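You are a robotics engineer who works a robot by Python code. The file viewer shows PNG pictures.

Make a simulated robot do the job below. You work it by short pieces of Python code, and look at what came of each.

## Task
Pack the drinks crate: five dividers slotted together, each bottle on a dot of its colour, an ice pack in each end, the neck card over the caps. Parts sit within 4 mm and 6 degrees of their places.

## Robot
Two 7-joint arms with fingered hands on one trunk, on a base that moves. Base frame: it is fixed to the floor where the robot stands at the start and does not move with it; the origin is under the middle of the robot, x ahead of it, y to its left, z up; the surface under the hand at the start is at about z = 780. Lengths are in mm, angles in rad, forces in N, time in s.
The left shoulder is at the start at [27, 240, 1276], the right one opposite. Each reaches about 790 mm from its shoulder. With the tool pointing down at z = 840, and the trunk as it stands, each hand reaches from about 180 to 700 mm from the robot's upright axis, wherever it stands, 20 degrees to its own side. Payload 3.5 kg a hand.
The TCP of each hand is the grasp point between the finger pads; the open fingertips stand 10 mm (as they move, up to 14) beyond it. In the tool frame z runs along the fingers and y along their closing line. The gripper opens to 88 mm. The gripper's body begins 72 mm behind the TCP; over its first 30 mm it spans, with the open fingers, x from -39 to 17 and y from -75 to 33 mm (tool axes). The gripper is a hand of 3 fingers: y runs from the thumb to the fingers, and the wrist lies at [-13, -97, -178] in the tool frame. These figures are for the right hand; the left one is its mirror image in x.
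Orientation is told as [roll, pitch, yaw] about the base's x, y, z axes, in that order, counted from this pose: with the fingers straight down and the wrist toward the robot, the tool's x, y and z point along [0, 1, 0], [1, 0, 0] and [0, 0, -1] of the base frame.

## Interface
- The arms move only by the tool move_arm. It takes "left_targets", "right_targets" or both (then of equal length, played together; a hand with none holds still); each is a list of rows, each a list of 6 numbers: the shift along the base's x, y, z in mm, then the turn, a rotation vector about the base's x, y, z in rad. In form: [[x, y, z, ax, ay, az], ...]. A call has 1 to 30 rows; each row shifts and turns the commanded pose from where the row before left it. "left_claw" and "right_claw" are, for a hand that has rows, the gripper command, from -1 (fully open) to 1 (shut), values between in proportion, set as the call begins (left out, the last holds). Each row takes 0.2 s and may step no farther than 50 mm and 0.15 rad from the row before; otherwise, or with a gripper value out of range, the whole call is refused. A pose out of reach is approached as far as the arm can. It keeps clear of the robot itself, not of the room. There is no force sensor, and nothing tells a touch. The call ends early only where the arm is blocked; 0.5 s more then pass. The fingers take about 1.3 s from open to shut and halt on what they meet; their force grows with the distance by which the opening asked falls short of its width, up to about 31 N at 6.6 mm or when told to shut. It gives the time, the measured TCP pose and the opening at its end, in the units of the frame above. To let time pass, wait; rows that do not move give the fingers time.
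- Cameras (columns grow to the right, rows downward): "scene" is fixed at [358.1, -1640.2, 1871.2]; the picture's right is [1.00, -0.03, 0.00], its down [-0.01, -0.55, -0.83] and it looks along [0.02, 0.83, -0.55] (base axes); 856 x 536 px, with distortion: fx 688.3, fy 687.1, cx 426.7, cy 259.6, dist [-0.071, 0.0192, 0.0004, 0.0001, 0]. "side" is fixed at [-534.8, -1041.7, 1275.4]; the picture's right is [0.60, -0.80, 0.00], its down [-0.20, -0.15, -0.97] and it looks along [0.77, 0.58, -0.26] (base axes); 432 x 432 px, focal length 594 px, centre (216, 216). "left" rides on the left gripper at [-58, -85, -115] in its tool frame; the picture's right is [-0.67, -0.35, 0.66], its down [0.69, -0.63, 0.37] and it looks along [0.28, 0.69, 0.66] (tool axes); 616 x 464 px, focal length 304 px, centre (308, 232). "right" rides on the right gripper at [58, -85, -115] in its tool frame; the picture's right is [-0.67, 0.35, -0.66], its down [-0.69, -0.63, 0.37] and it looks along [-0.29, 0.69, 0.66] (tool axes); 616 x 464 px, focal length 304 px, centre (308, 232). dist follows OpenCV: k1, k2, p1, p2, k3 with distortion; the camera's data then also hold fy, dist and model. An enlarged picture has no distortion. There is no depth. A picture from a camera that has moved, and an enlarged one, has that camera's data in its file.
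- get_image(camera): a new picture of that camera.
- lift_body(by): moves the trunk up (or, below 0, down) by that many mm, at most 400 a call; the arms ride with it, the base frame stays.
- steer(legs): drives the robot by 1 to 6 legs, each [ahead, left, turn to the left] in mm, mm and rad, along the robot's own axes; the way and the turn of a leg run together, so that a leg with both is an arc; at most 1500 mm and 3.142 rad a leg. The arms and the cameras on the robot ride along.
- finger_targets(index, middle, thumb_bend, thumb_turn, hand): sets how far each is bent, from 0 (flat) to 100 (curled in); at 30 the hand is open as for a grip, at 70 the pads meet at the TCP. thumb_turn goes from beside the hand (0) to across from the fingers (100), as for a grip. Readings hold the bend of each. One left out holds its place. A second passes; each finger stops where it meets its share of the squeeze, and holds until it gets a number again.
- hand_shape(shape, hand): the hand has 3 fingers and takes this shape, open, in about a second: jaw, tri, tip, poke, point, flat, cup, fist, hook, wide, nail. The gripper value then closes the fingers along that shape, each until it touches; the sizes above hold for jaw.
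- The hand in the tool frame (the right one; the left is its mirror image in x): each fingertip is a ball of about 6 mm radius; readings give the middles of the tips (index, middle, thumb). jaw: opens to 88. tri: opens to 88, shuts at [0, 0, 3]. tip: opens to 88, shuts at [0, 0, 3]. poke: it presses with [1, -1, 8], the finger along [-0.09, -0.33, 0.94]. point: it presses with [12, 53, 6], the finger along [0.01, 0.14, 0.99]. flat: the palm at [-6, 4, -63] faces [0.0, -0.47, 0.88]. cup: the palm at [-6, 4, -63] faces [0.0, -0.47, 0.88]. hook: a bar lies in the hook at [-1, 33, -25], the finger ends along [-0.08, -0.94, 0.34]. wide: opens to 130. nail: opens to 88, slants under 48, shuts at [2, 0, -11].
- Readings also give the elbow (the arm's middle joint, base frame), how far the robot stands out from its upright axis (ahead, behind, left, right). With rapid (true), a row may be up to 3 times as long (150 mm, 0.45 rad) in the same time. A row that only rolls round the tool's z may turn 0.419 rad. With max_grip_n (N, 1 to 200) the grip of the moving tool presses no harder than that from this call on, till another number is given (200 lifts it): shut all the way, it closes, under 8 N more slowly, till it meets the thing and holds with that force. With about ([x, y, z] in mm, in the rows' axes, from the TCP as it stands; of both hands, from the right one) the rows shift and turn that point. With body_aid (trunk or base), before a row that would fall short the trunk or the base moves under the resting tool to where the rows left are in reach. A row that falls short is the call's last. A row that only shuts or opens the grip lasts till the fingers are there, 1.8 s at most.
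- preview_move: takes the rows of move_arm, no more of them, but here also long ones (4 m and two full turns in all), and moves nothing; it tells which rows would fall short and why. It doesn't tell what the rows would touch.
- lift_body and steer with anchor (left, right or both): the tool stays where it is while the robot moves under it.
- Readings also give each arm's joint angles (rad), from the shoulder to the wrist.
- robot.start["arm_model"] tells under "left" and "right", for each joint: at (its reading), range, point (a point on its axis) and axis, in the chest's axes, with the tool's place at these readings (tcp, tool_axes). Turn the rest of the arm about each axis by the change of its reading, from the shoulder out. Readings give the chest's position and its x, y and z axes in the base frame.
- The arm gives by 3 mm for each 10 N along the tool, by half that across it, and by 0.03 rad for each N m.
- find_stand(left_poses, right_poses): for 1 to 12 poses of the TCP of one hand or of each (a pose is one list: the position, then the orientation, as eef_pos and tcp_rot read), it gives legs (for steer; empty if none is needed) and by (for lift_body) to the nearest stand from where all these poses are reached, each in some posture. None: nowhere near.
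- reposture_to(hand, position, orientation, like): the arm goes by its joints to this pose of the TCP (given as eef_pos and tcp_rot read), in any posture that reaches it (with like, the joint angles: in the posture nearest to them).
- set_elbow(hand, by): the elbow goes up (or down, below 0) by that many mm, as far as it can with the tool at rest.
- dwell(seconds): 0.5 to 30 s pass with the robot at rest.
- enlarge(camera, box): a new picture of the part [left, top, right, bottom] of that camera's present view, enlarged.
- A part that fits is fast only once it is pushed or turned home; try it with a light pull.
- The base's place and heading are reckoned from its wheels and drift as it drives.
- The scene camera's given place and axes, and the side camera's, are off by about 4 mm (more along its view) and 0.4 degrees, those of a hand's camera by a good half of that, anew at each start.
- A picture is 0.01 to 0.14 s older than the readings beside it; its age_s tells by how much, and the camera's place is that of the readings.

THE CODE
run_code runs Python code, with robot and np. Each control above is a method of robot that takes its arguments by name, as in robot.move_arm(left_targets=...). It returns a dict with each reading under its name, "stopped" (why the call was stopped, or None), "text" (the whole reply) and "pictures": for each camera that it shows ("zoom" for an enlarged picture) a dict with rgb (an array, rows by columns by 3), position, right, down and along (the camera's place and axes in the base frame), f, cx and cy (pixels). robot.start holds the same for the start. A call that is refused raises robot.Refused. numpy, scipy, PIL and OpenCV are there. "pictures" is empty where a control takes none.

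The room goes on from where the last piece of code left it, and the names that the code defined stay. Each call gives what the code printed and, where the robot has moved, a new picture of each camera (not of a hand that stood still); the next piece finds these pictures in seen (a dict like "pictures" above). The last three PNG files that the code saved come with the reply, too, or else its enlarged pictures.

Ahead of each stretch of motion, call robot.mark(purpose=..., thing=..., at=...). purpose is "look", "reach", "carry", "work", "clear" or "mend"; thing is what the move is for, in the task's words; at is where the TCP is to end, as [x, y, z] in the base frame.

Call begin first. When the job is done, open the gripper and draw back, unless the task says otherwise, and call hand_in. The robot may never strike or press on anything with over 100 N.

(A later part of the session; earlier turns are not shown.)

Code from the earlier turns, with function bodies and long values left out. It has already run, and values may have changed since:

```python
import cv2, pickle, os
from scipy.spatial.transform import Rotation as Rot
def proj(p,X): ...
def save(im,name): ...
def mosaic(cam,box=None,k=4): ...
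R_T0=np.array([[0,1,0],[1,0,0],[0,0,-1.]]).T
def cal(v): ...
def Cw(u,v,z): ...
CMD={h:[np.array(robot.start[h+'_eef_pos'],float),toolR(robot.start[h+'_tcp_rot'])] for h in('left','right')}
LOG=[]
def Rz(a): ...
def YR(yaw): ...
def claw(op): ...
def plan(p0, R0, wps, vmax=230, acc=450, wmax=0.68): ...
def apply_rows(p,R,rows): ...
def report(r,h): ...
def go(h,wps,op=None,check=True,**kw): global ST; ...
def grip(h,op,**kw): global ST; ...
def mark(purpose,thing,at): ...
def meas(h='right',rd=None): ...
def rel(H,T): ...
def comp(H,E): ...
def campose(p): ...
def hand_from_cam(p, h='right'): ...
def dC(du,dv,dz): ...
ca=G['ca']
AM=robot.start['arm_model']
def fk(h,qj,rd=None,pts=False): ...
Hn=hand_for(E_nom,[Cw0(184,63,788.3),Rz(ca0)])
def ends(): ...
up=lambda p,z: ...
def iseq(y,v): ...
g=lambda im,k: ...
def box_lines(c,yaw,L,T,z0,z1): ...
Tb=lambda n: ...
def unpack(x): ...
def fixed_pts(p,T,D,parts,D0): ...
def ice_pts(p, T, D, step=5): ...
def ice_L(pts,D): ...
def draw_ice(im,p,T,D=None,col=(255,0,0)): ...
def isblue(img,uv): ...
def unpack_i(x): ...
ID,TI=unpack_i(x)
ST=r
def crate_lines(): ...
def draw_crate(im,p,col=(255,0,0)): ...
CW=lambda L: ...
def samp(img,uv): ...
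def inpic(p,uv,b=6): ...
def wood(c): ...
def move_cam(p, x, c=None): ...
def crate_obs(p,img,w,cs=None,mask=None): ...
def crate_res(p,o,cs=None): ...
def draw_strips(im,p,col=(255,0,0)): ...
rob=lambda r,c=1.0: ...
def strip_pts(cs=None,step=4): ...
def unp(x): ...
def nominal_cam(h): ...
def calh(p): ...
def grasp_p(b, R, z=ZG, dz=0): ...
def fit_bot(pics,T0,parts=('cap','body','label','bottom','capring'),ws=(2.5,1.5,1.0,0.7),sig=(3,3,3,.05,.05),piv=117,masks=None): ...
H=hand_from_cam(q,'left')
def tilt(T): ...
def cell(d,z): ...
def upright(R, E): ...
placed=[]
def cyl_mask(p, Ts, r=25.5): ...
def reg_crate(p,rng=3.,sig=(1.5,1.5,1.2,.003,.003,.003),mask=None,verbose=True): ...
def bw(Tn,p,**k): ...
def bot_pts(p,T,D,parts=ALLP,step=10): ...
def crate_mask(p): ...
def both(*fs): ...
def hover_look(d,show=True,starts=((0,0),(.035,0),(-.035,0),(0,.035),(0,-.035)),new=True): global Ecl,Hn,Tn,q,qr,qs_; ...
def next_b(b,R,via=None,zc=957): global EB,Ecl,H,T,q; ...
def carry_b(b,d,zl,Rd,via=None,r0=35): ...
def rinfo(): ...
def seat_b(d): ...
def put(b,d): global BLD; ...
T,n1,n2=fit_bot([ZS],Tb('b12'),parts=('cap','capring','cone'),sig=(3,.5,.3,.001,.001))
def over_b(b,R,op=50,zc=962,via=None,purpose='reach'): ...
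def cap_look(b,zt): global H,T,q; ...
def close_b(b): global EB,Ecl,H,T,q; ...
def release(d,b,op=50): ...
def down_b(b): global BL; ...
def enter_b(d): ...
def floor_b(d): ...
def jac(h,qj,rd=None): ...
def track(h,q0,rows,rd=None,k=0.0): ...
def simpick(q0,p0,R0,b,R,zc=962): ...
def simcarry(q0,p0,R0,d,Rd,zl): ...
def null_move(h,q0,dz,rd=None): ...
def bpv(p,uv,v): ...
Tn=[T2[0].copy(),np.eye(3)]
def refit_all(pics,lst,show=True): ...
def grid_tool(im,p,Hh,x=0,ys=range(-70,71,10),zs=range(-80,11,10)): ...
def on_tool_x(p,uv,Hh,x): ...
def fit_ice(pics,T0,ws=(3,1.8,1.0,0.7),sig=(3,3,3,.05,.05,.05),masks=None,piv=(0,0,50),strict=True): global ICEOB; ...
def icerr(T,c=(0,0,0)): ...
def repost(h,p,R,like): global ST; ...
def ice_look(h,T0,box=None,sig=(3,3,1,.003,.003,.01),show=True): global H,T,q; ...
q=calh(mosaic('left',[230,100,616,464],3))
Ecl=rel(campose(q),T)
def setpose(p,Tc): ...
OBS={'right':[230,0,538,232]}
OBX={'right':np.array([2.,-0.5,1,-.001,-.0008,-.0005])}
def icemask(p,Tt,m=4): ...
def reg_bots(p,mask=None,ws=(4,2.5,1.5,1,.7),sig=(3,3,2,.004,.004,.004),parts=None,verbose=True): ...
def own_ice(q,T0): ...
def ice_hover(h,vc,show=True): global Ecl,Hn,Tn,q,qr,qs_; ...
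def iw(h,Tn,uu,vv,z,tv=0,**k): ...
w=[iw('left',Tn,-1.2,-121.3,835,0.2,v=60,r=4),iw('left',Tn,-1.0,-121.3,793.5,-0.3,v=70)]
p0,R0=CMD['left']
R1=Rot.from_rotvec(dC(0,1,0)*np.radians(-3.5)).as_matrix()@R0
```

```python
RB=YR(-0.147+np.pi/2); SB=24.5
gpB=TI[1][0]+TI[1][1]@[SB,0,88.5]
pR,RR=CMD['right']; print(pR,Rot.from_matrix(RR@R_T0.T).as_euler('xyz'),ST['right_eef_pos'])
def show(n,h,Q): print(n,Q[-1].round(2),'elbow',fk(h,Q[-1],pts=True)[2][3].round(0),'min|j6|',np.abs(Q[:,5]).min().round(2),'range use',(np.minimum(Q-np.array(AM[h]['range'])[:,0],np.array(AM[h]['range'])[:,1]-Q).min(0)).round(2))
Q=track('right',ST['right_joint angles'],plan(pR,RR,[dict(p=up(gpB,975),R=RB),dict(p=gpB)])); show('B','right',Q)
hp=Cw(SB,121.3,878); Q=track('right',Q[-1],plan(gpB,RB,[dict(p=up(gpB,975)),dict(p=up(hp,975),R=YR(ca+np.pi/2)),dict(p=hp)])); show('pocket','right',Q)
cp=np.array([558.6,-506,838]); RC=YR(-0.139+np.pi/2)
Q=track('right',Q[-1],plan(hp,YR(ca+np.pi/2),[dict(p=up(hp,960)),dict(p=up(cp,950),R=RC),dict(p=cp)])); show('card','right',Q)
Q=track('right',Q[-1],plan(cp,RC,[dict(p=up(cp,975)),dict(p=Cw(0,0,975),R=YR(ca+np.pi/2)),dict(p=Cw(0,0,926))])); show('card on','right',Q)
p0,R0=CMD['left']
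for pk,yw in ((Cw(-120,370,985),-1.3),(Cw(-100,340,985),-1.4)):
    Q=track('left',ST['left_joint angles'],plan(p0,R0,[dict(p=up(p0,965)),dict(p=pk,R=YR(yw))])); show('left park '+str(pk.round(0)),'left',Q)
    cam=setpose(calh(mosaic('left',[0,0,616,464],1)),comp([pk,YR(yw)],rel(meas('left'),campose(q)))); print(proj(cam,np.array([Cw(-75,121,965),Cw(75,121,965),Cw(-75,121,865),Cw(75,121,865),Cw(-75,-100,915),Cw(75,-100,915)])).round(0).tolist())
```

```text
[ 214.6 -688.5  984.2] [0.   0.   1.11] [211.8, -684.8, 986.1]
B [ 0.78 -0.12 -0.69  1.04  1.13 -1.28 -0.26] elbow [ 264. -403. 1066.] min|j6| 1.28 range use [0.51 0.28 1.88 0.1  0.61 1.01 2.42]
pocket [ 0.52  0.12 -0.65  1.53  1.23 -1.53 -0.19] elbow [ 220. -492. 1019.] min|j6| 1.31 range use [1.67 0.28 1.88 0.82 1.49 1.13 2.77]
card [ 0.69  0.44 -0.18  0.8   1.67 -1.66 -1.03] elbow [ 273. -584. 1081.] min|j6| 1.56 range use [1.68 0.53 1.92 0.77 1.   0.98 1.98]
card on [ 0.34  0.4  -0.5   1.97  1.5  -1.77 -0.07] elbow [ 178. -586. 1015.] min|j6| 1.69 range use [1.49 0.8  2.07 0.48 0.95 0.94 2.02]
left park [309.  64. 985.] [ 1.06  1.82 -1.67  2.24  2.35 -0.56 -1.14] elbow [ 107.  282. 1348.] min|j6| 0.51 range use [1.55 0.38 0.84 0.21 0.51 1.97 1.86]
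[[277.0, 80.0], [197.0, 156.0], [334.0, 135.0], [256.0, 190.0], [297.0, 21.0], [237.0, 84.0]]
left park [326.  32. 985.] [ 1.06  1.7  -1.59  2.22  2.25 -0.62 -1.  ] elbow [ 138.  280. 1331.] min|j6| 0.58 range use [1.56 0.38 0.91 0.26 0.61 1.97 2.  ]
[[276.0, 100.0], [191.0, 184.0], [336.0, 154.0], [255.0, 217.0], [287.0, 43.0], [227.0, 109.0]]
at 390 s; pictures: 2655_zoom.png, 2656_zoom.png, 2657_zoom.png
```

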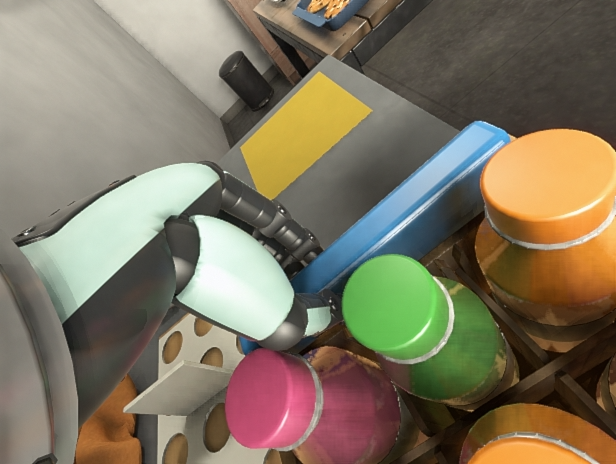

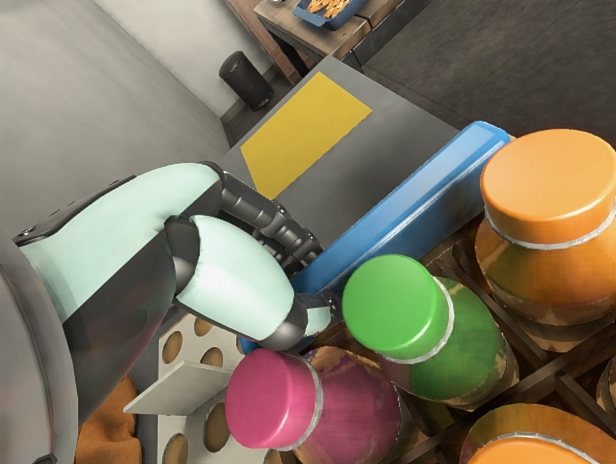

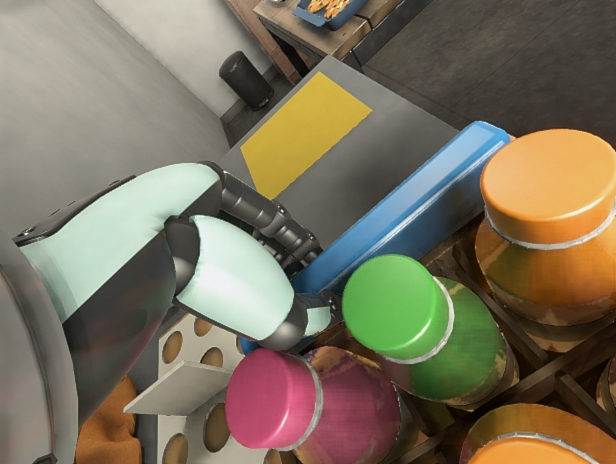

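```python
def go2(rl,rr,opl=None,opr=None,**kw):
    global ST
    n=max(len(rl),len(rr)); Z=[[0.]*6]; rl=rl+Z*(n-len(rl)); rr=rr+Z*(n-len(rr)); assert n<=30,n
    t=robot.preview_move(left_targets=rl,right_targets=rr)['text']
    if t.count('every row is in reach')<1 or 'short' in t: raise RuntimeError(t)
    a=dict(left_targets=rl,right_targets=rr)
    if opl is not None: a['left_claw']=claw(opl)
    if opr is not None: a['right_claw']=claw(opr)
    r=robot.move_arm(**a,**kw); CMD['left']=apply_rows(*CMD['left'],rl); CMD['right']=apply_rows(*CMD['right'],rr); ST=r; LOG.append({k:v for k,v in r.items() if k!='pictures'}); report(r,'left'); report(r,'right')
    if r['stopped']: print(r['text']); raise RuntimeError('stopped')
TA=comp(campose(q),Ecl)
pkL=Cw(-110,350,965)
mark('clear','ice pack',pkL); grip('left',30)
p0,R0=CMD['left']
go('left',[dict(p=p0+dC(1.5,0,40),v=70,r=8),dict(p=up(p0+dC(1.5,0,0),945),v=120)],acc=350)
print(ST['left_fingertips'])
```

```text
left t 391.9 stopped None pos [ 398.8 -443.2  877.4] crate [  26.89 -123.96  877.4 ] err [0.43 0.53 1.02] rot err mrad [ 0.42  0.4  -1.96] open 29.7
  tips [[-5.3, 20.7, 3.0], [9.0, 20.9, 3.2], [0.1, -21.9, 1.6]]
left t 393.5 stopped None pos [ 401.5 -444.4  944.1] crate [  29.71 -124.84  944.1 ] err [ 1.64 -0.5  -0.9 ] rot err mrad [ 0.42  0.4  -1.96] open 29.7
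[[-5.3, 20.7, 3.0], [9.0, 20.9, 3.2], [0.1, -21.9, 1.6]]
at 393 s; pictures: scene, left, side
```

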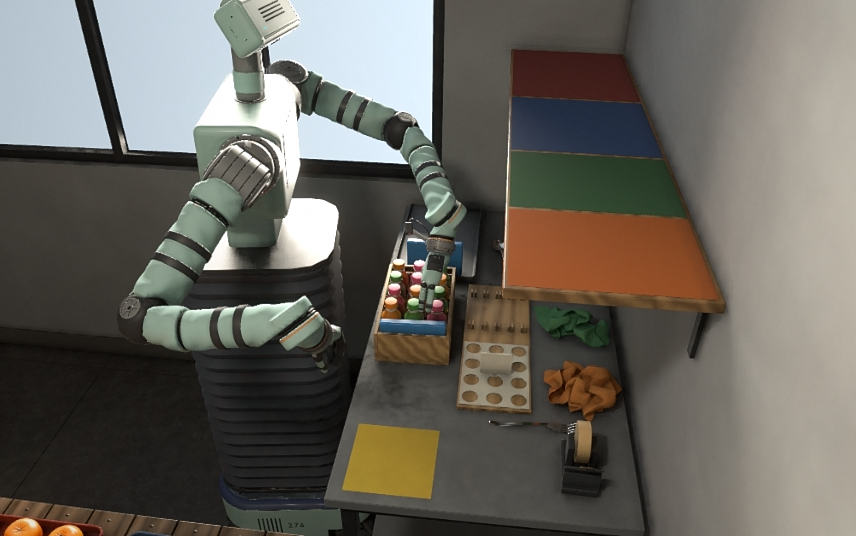

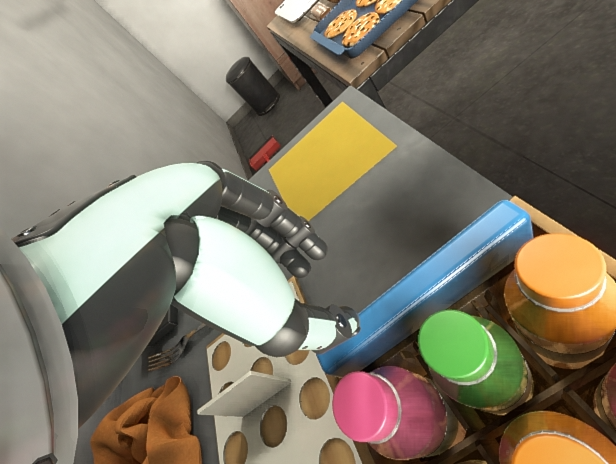

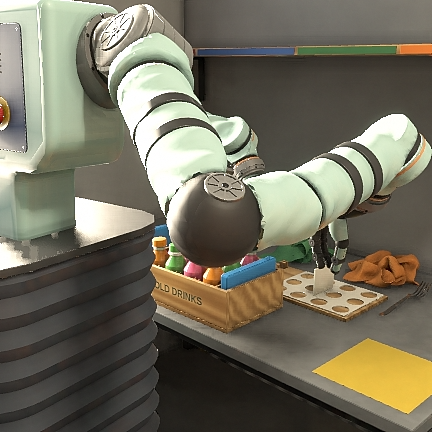

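```python
bots=[t for n,t in placed]; TA0=[Cw(0.3,-121.3,789.3),Rz(ca)]
q=calh(mosaic('left',[154,100,616,464],3)); q=reg_bots(q,mask=icemask(q,TA0)); qcardL=q
qr=move_cam(calh(mosaic('right',OBS['right'],3)),OBX['right']); qr=reg_bots(qr,mask=icemask(qr,TA0),ws=(2.5,1.5,1,.7))
qs_=move_cam(cal(mosaic('scene',[360,275,503,365],6)),np.array([.3,-.15,-.24,0,0,0]))
for sel in ([q],[qr],[qs_],[q,qr,qs_]):
    T_,n1,n2,nn=fit_ice(sel,TA0,ws=(2.5,1.5,1,.7),sig=(2,2,.3,.003,.003,.02),masks=[both(cyl_mask(p,bots,23.5),crate_mask(p)) for p in sel]); print(icerr(T_,(0,-121.3,0)),n1,n2)
TA=T_
save(draw_ice(g(q['rgb'],1.3).copy(),q,TA),'a.png'); save(draw_ice(g(qs_['rgb'],1.2).copy(),qs_,TA),'b.png')
```

```text
left reg on bottles [-1.6  0.3 -0.2] [-0.4  2.1 -2. ] 216 of 219
  right reg on bottles [-0.3  1.5 -0.8] [-2.5  1.6  0.1] 622 of 682
(array([  1.1,  -0.6, 789.4]), array([0.01, 0.02, 1.12])) 38 38
(array([  1.5,   0.7, 789.3]), array([-0.  , -0.03,  1.06])) 41 44
(array([  1. ,  -0.3, 789.3]), array([ 0.  , -0.05,  1.2 ])) 45 49
(array([  1.2,  -0.5, 789.6]), array([ 0.01, -0.03,  1.17])) 92 127
at 393 s; pictures: a.png, b.png
```

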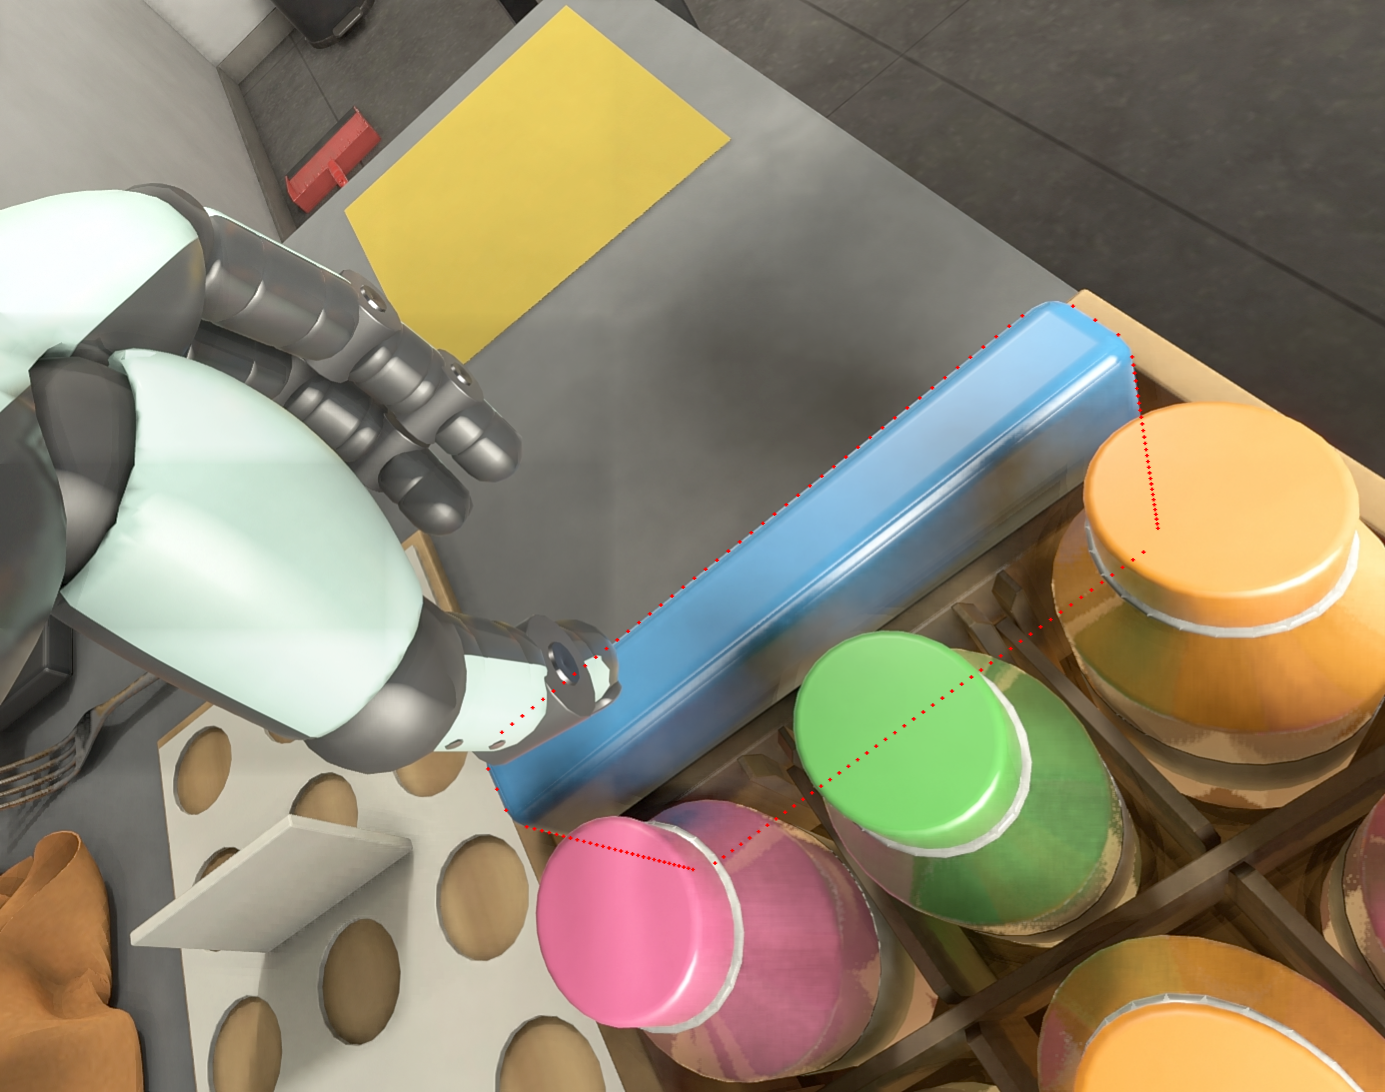

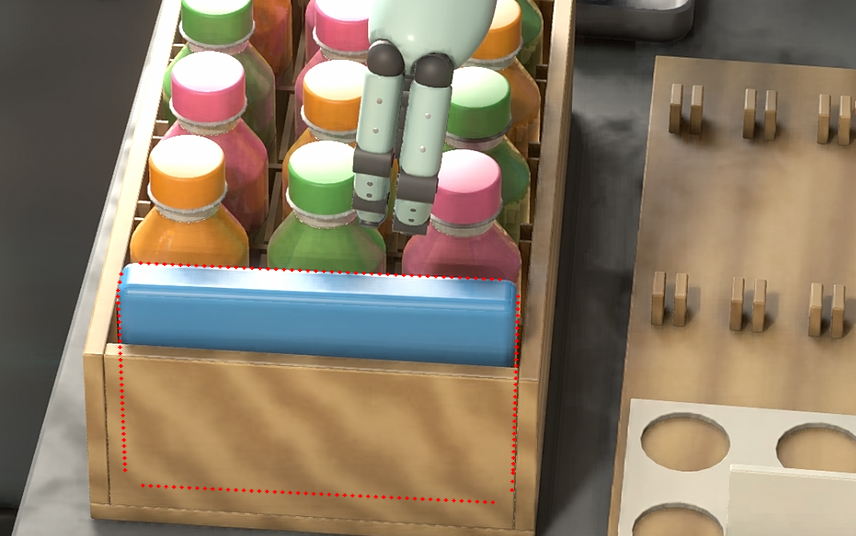

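```python
SB=SA=22.
gpB=TI[1][0]+TI[1][1]@[SB,0,88.3]
p0,R0=CMD['left']; pR,RR=CMD['right']
rl=plan(p0,R0,[dict(p=p0+[0,10,22],r=15),dict(p=pkL,R=YR(-1.25))])
hv=np.array(up(gpB,915))-[0,3,1]
rr=[[0.]*6]*2+plan(pR,RR,[dict(p=up(hv,965),R=RB,r=45),dict(p=hv,v=110)])
# least distance between the hands on the way
A=np.cumsum(np.array(rl+[[0]*6]*(len(rr)-len(rl)))[:,:3],0)+p0; B=np.cumsum(np.array(rr)[:,:3],0)+pR; print(len(rl),len(rr),np.linalg.norm(A-B,axis=1).round(0))
mark('reach','ice pack',gpB)
go2(rl,rr,opr=36); print(ST['left_joint angles'],ST['left_elbow'],ST['right_joint angles'],ST['right_elbow'])
c=ice_look('right',TI[1])
```

```text
14 20 [312. 326. 347. 356. 351. 346. 342. 339. 339. 340. 343. 345. 333. 307. 274. 244. 218. 206. 207. 209.]
left t 398.5 stopped None pos [316.3  44.5 963.7] crate [-110.85  351.11  963.7 ] err [-0.72  1.2  -1.3 ] rot err mrad [-2.21  0.33 -7.  ] open 29.7
right t 398.5 stopped None pos [455.6 -97.9 918.2] crate [ 43.82 225.57 918.2 ] err [-3.77  3.06  4.2 ] rot err mrad [-0.39  4.1  -5.8 ] open 35.8
[1.059, 1.716, -1.709, 2.246, 2.103, -0.426, -0.925] [131.3, 281.1, 1330.2] [0.904, 0.045, -0.913, 1.22, 1.302, -1.244, -0.045] [300.6, -439.6, 1089.9]
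  TCP in pack [ 18.4   3.2 130.8] turn [-0.19  0.29 -0.51] 68 68 pack moved [ 1.  -0.9 -0. ] true hand-cmd [-2.2  5.7  2.3]
at 398 s; pictures: scene, right, left, side, b.png
```

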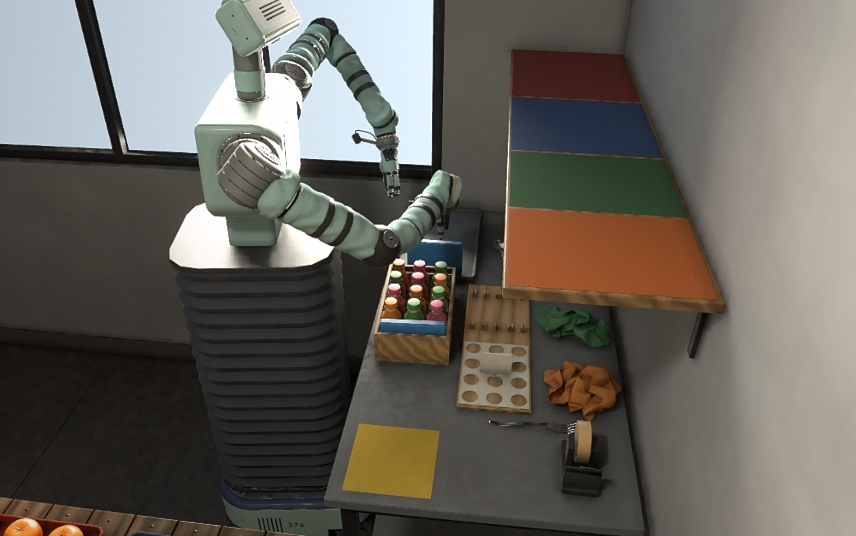

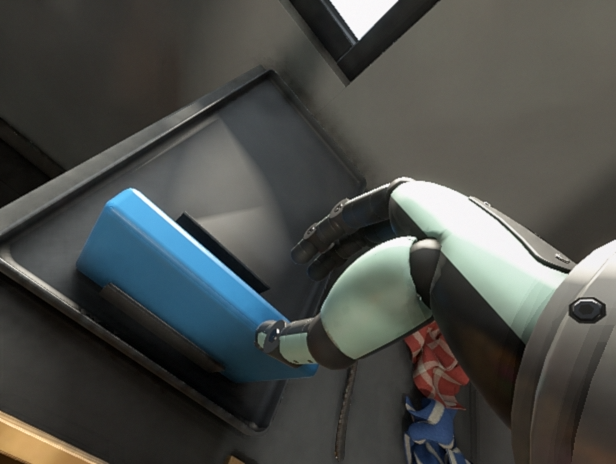

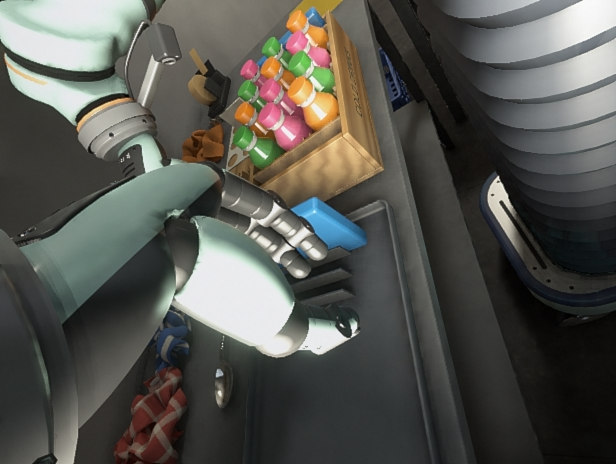

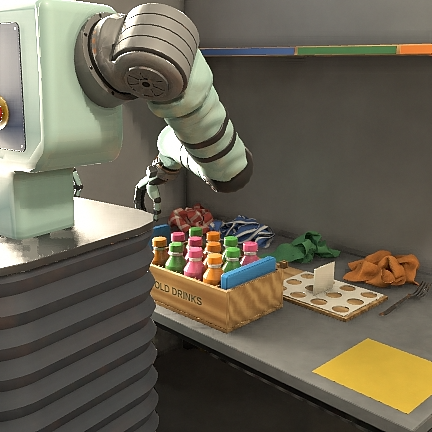

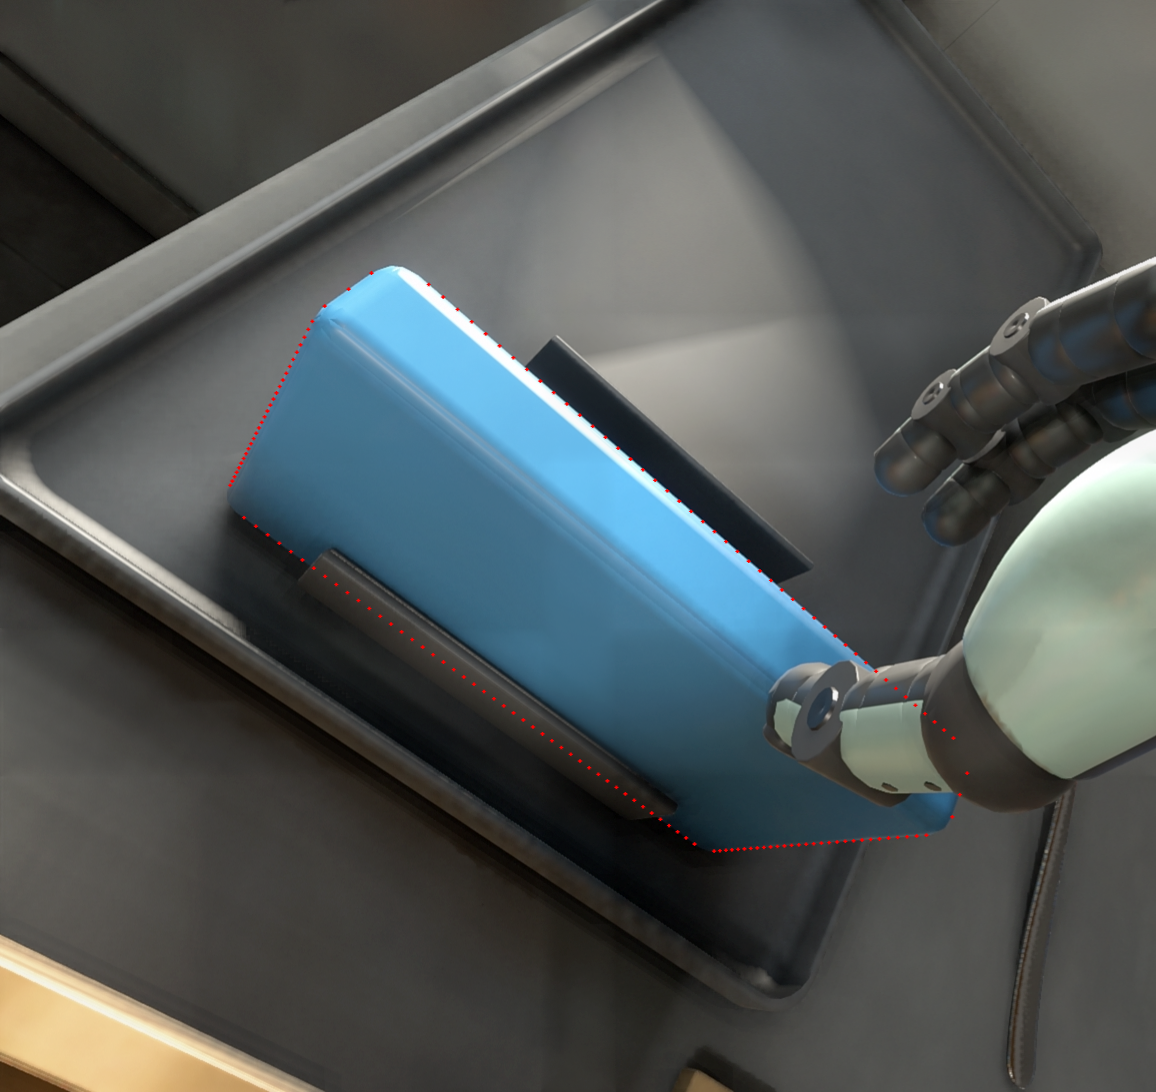

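```python
d=T[1]@(np.array([SB,1.2,88.8])-c); p0,R0=CMD['right']; R1=Rz(np.radians(0.5))@R0
go('right',[dict(p=p0+[d[0],d[1],-15],R=R1,v=70,r=5),dict(p=p0+d,v=60)],acc=350)
c=ice_look('right',T); print(ST['right_fingertips'])
if abs(c[0]-SB)>2.5 or abs(c[1]-1.2)>3.2 or abs(c[2]-88.8)>2.2: raise RuntimeError('off')
grip('right',0,max_grip_n=28)
c=ice_look('right',T,sig=(3,3,1,.03,.01,.03)); print(icerr(T)); EI=rel(H,T); Ecl=rel(campose(q),T); print(EI[0].round(1))
```

```text
right t 399.8 stopped None pos [ 457.8 -100.8  873.7] crate [ 46.34 222.95 873.7 ] err [-4.89  2.64  1.65] rot err mrad [-2.27  5.37 -5.53] open 35.8
  TCP in pack [22.  -1.8 88.8] turn [-0.28  0.32 -0.02] 65 66 pack moved [0.4 1.3 0.1] true hand-cmd [-2.3  4.1  2.4]
[[5.1, 24.0, 3.6], [-8.9, 24.5, 3.4], [-0.3, -25.2, 1.4]]
right t 401.1 stopped None pos [ 457.9 -100.7  873.6] crate [ 46.43 223.06 873.6 ] err [-4.79  2.74  1.55] rot err mrad [-2.27  5.37 -5.53] open 16.4
  tips [[5.1, 12.3, 2.7], [-9.8, 12.5, 2.9], [-0.4, -14.4, 1.5]]
  TCP in pack [22.   1.7 88.6] turn [-2.39  0.41 -0.07] 78 79 pack moved [ 0.2 -0.1  0.2] true hand-cmd [-2.2  4.1  2.4]
(array([ 27.2, 227.1, 785.8]), array([ 2.22, -0.24, -1.76]))
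[21.4  2.  88.8]
at 401 s; pictures: scene, right, side, b.png
```

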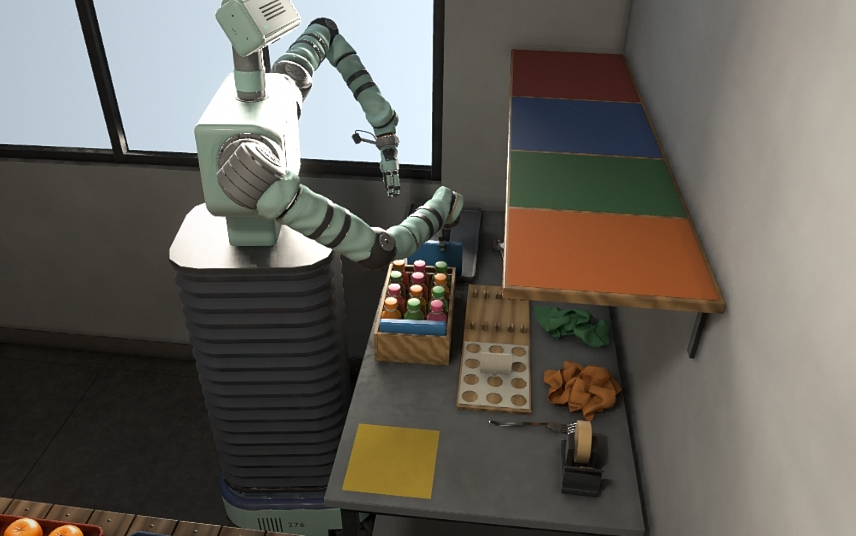

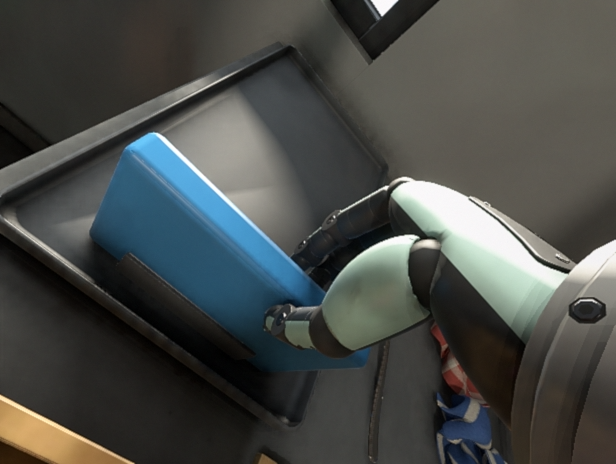

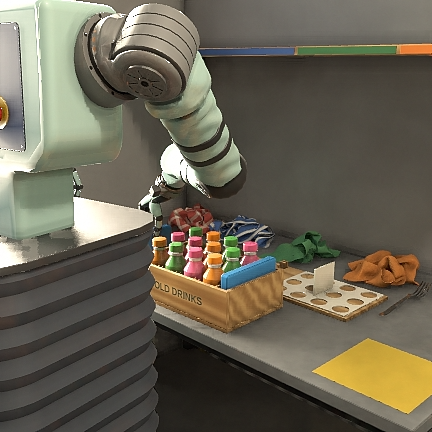

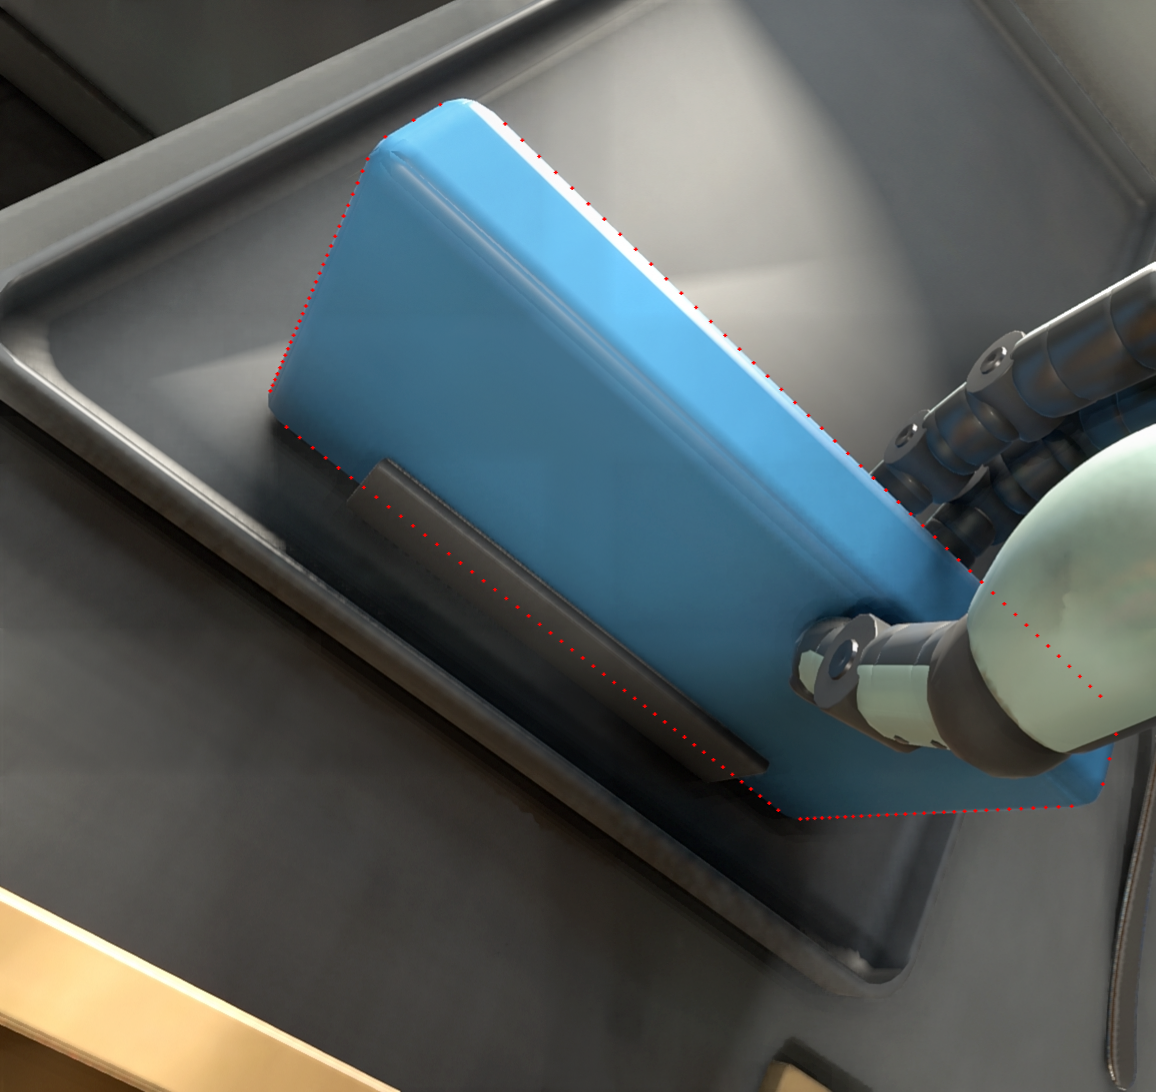

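```python
p0,R0=CMD['right']; R1=Rot.from_rotvec(dC(0,1,0)*np.radians(5.0)).as_matrix()@Rz(np.radians(1.76))@R0
hp=Cw(SB-0.5,121.3+1.7,876+88.6)-[-3.2,3.8,2.2]
mark('carry','ice pack',Cw(SB,123,878))
go('right',[dict(p=p0+[0,0,25],v=80,r=10),dict(p=up(p0,976),r=18,v=150),dict(p=up(hp,976),R=R1,r=12),dict(p=hp,v=80)],acc=300,vmax=190); print(ST['right_joint angles'],ST['right_elbow'])
OBS={'left':[154,0,462,232]}; OBX={'left':np.zeros(6)}
def own_ice(q,T0,angs=(0,-.04,.04,-.08,.08)):
    res=[]
    for a in angs:
        Rr=Rot.from_rotvec(T0[1][:,1]*a).as_matrix(); c=T0[0]+T0[1]@[SA,0,86]
        res.append(fit_ice([q],[c+Rr@(T0[0]-c),Rr@T0[1]],ws=(4,2.5,1.5,1,.7),sig=(1.5,1.5,1.5,.05,.08,.05),piv=(SA,0,86),masks=[cyl_mask(q,[t for n,t in placed],23.5)]))
    return max(res,key=lambda r:r[1])
q=calh(mosaic('right',[0,100,462,464],3)); T0,n1,n2,_=own_ice(q,comp(campose(q),Ecl),(0,-.04,-.08,-.12,-.16)); Ecl=rel(campose(q),T0); print(n1,n2,icerr(T0,(0,121.3,0)))
def ice_hover(h,vc,show=True):
    global q,qr,qs_,Tn,Ecl,Hn
    oth='right' if h=='left' else 'left'; bots=[t for n,t in placed]
    q=calh(mosaic(h,[154,100,616,464] if h=='left' else [0,100,462,464],3)); T0,n1,n2,_=own_ice(q,comp(campose(q),Ecl)); Ecl=rel(campose(q),T0); print('  own',n1,n2,icerr(T0,(0,vc,0)))
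    q=reg_bots(q,mask=icemask(q,T0)); T0=comp(campose(q),Ecl); print('  own+reg',icerr(T0,(0,vc,0))); pics=[q]
    qr=calh(mosaic(oth,OBS[oth],3)); qr=reg_bots(qr,mask=icemask(qr,T0)); pics.append(qr)
    qs_=move_cam(cal(mosaic('scene',[360,215,503,305],6)),np.array([.3,-.15,-.24,0,0,0])); pics.append(qs_)
    mk=[both(cyl_mask(p,bots,23.5),crate_mask(p)) for p in pics]
    Tn,n1,n2,nn=fit_ice(pics,T0,ws=(2.5,1.5,1,.7),masks=mk,piv=(SA,0,88),sig=(2,2,2,.02,.02,.02)); Hn=hand_from_cam(q,h)
    e,a=icerr(Tn,(0,vc,0)); print('  fit',n1,n2,nn,'bottom off',e,'turn uvz',a,'hand-cmd',(Hn[0]-CMD[h][0]).round(1),'TCP in pack',rel(Tn,Hn)[0].round(1),'lean',np.degrees(np.arcsin((Tn[1].T@Hn[1][:,2])[:2])).round(1),'tips',ST[h+'_fingertips'])
    if show:
        ims=[]
        for p,k in zip(pics,mk):
            im=g(p['rgb'],1.2).copy(); L,_,_=ice_L(ice_pts(p,Tn,ID,3),ID); X=Tn[0]+L@Tn[1].T
            for u in proj(p,X[~k(X)]): cv2.circle(im,(int(u[0]*16),int(u[1]*16)),20,(255,0,0),-1,cv2.LINE_AA,4)
            c=proj(p,Tn[0]+40*Tn[1][:,2]); s=int(110*p['f']/np.linalg.norm(Tn[0]+50*Tn[1][:,2]-p['position']))
            ims.append(cv2.resize(cv2.getRectSubPix(im,(2*s,2*s),(float(c[0]),float(c[1]))),(620,620),interpolation=cv2.INTER_AREA))
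        save(np.hstack(ims),'a.png')
    return e,a,n1/n2
e,a,fr=ice_hover('right',121.3)
```

```text
right t 403.4 stopped None pos [ 421.3 -197.4  963.7] crate [ 21.13 122.8  963.7 ] err [-3.59  3.65  1.3 ] rot err mrad [-0.98  5.88 -4.21] open 12.2
[0.812, 0.37, -0.855, 1.669, 1.564, -1.461, 0.099] [294.6, -543.0, 1089.7]
76 79 (array([  2. ,   2.7, 873.5]), array([ 0.79, -0.96,  0.23]))
  own 77 79 (array([  2. ,   2.7, 873.5]), array([ 0.8 , -0.95,  0.22]))
  right reg on bottles [-1.   0.   0.8] [ 0.1 -0.5 -0.1] 231 of 231
  own+reg (array([  1.1,   2.6, 874.3]), array([ 0.81, -0.98,  0.22]))
  left reg on bottles [-1.7 -1.7  1. ] [-0.4  4.7 -0.7] 201 of 224
  fit 186 219 [79, 94, 46] bottom off [  1.2   2.5 874.5] turn uvz [ 0.82 -0.99  0.23] hand-cmd [-2.7  5.   0.6] TCP in pack [22.2  1.6 88.1] lean [-6.1 -0.9] tips [[5.1, 12.3, 2.7], [-9.4, 12.0, 2.7], [0.5, -14.4, 1.9]]
at 403 s; pictures: scene, right, side, a.png
```

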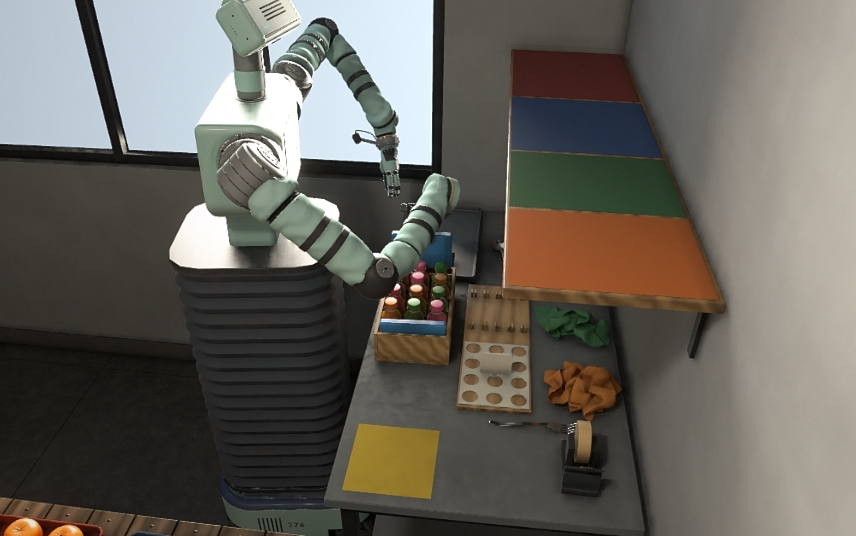

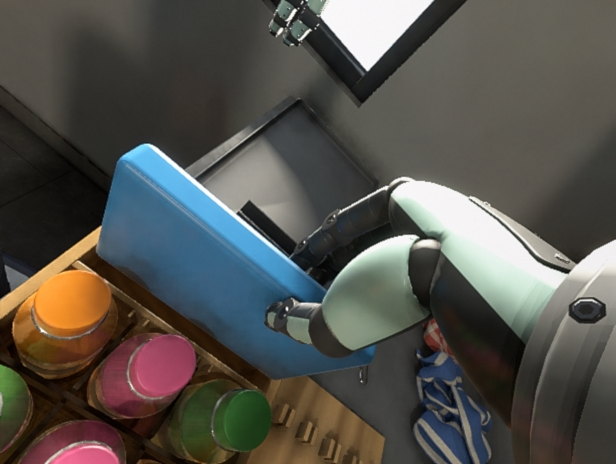

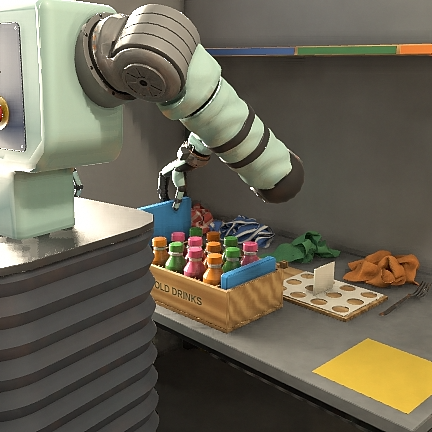

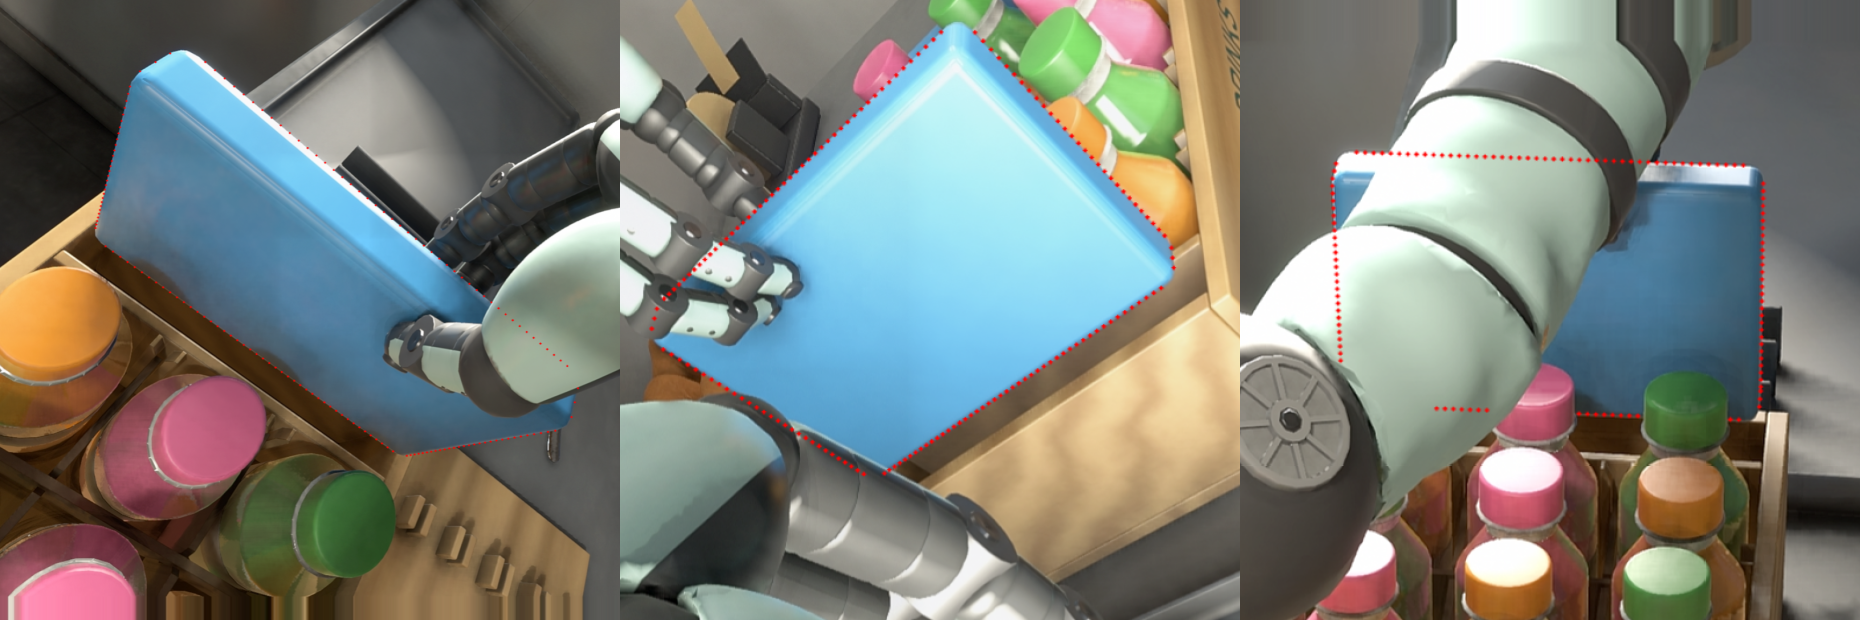

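```python
w=[iw('right',Tn,0,121.3,870,0.3,v=40,r=1.5),iw('right',Tn,0,121.3,848,0.6,v=45)]
go('right',w,acc=250)
e,a,fr=ice_hover('right',121.3)
if e[2]>851.5 or abs(e[0])>3 or abs(e[1])>2.6 or np.abs(a).max()>2.5: raise RuntimeError('entry')
w=[iw('right',Tn,0,121.3,835,0.2,v=60,r=4),iw('right',Tn,0.5,121.3,793.3,0.4,v=70)]
go('right',w,acc=250)
e,a,fr=ice_hover('right',121.3)
```

```text
right t 404.8 stopped None pos [ 422.2 -200.   936.3] crate [ 22.32 120.32 936.3 ] err [-3.75  2.54  1.04] rot err mrad [ 1.25  5.85 -6.61] open 12.2
  own 60 60 (array([ -0.6,   0.1, 848.5]), array([ 0.54,  0.66, -0.2 ]))
  right reg on bottles [0.3 0.6 1.4] [ 0.3 -1.4  1. ] 230 of 231
  own+reg (array([ -0.2,   0.9, 849.9]), array([ 0.57,  0.58, -0.14]))
  left reg on bottles [-1.9 -1.5  1. ] [-1.   5.5 -0.3] 303 of 329
  fit 132 148 [59, 61, 28] bottom off [ -0.    0.3 849.8] turn uvz [ 0.13  0.42 -0.25] hand-cmd [-3.   5.   2.7] TCP in pack [22.2  1.6 88.3] lean [-6.4 -1. ] tips [[5.1, 12.3, 2.7], [-9.4, 12.0, 2.7], [0.5, -14.4, 1.9]]
right t 406.2 stopped None pos [ 423.5 -200.1  880.7] crate [ 23.62 120.37 880.7 ] err [-2.99  2.51  1.91] rot err mrad [ 0.3   5.21 -2.99] open 12.2
  own 28 28 (array([  1.9,   0.7, 792.8]), array([0.95, 0.28, 0.75]))
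  right reg on bottles [-0.2 -0.4  1.4] [-0.6 -0.8  1.8] 211 of 212
  own+reg (array([  1.7,   0.2, 794.3]), array([0.91, 0.23, 0.85]))
  left reg on bottles [-3.3 -0.7  1.4] [ 0.3  4.2 -0.6] 566 of 637
  fit 63 66 [26, 36, 4] bottom off [  2.3   0.3 794. ] turn uvz [ 0.86 -0.37  0.4 ] hand-cmd [-2.6  3.9  3.9] TCP in pack [22.1  1.4 88.5] lean [-7.1 -1.7] tips [[5.1, 12.3, 2.7], [-9.4, 12.0, 2.7], [0.5, -14.4, 1.9]]
at 406 s; pictures: scene, right, side, a.png
```

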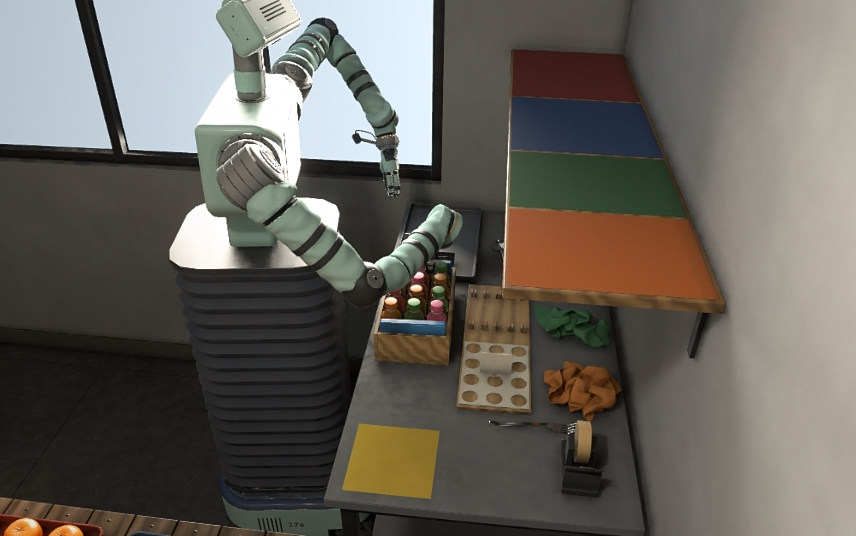

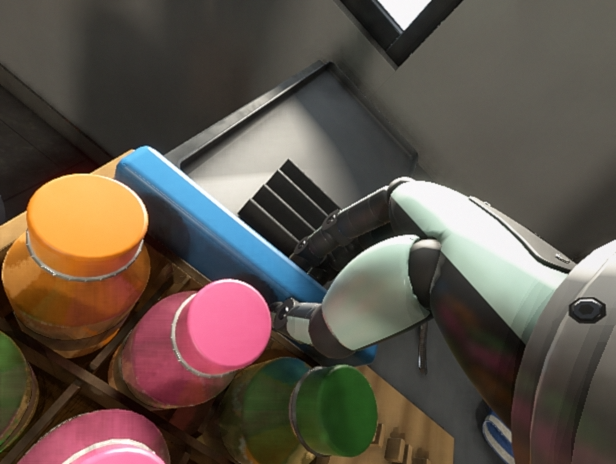

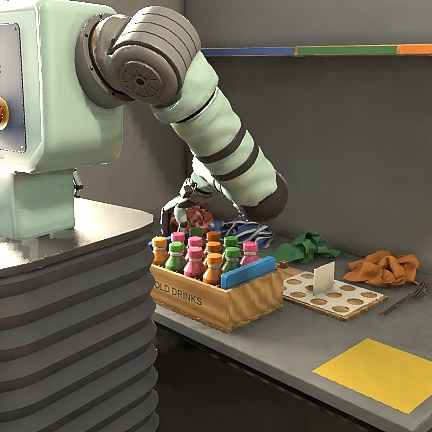

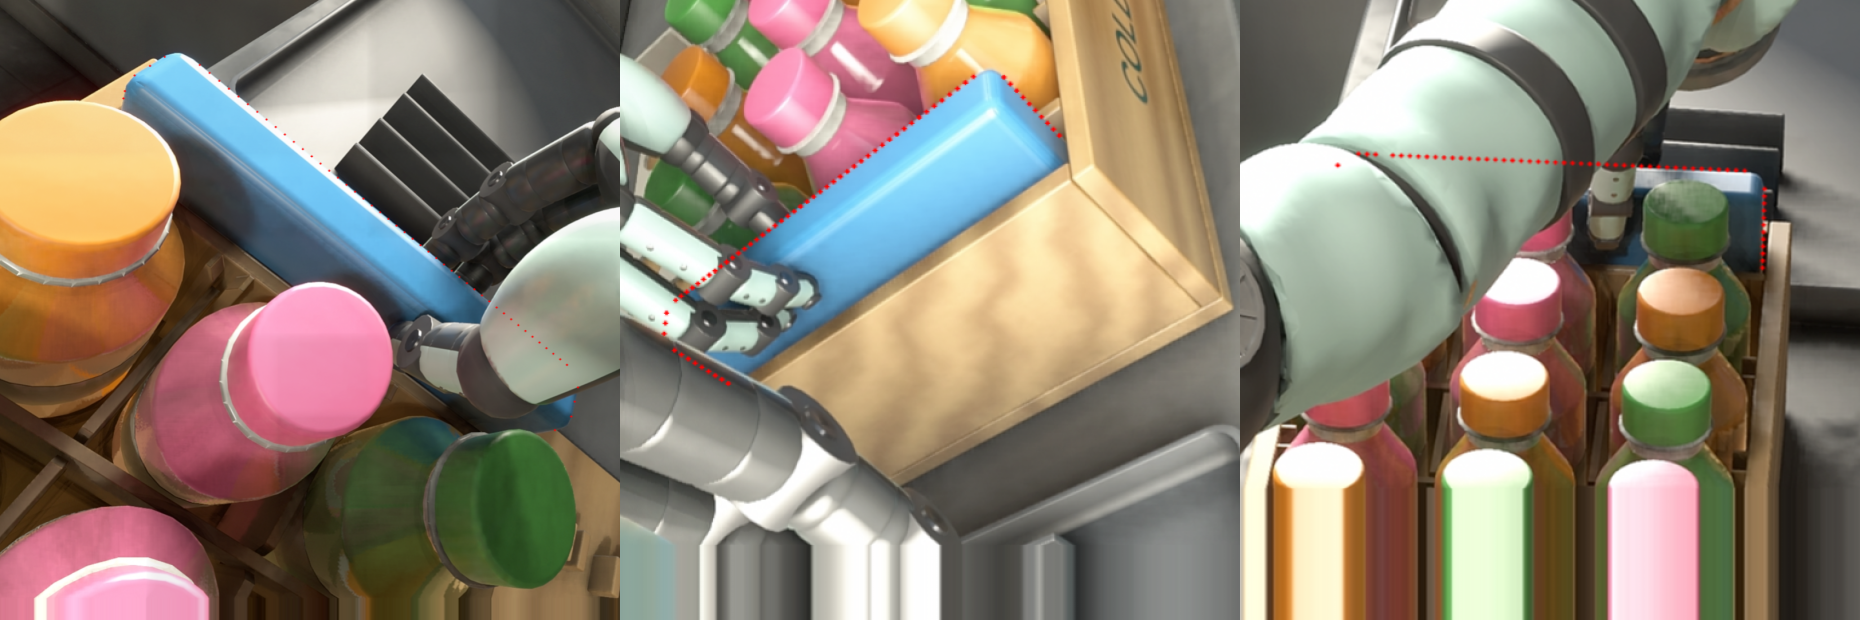

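```python
p0=CMD['right'][0]
go('right',[dict(p=p0+dC(-0.8,0,-2),v=20,r=0.7),dict(p=p0+dC(-0.8,0,-4.8),v=20)],acc=150)
e,a,fr=ice_hover('right',121.3)
```

```text
right t 407.1 stopped None pos [ 422.3 -199.2  877.7] crate [ 22.33 121.13 877.7 ] err [-3.39  3.32  3.71] rot err mrad [ 0.09  3.22 -2.96] open 12.3
  own 23 23 (array([  0.5,   0.2, 788.9]), array([1.36, 0.81, 0.85]))
  right reg on bottles [0.3 1.  1.1] [ 0.4 -1.2  0.8] 217 of 217
  own+reg (array([  0.8,   1.4, 790.1]), array([1.39, 0.74, 0.9 ]))
  left reg on bottles [-3.4 -0.6  1.6] [ 0.4  4.3 -0.6] 564 of 657
  fit 62 62 [25, 34, 3] bottom off [  1.5   1.5 789.9] turn uvz [1.36 0.09 0.35] hand-cmd [-1.9  4.4  4. ] TCP in pack [22.   1.5 88.1] lean [-6.6 -2.2] tips [[5.1, 12.3, 2.7], [-9.4, 12.0, 2.7], [0.5, -14.4, 1.9]]
at 407 s; pictures: scene, right, side, a.png
```

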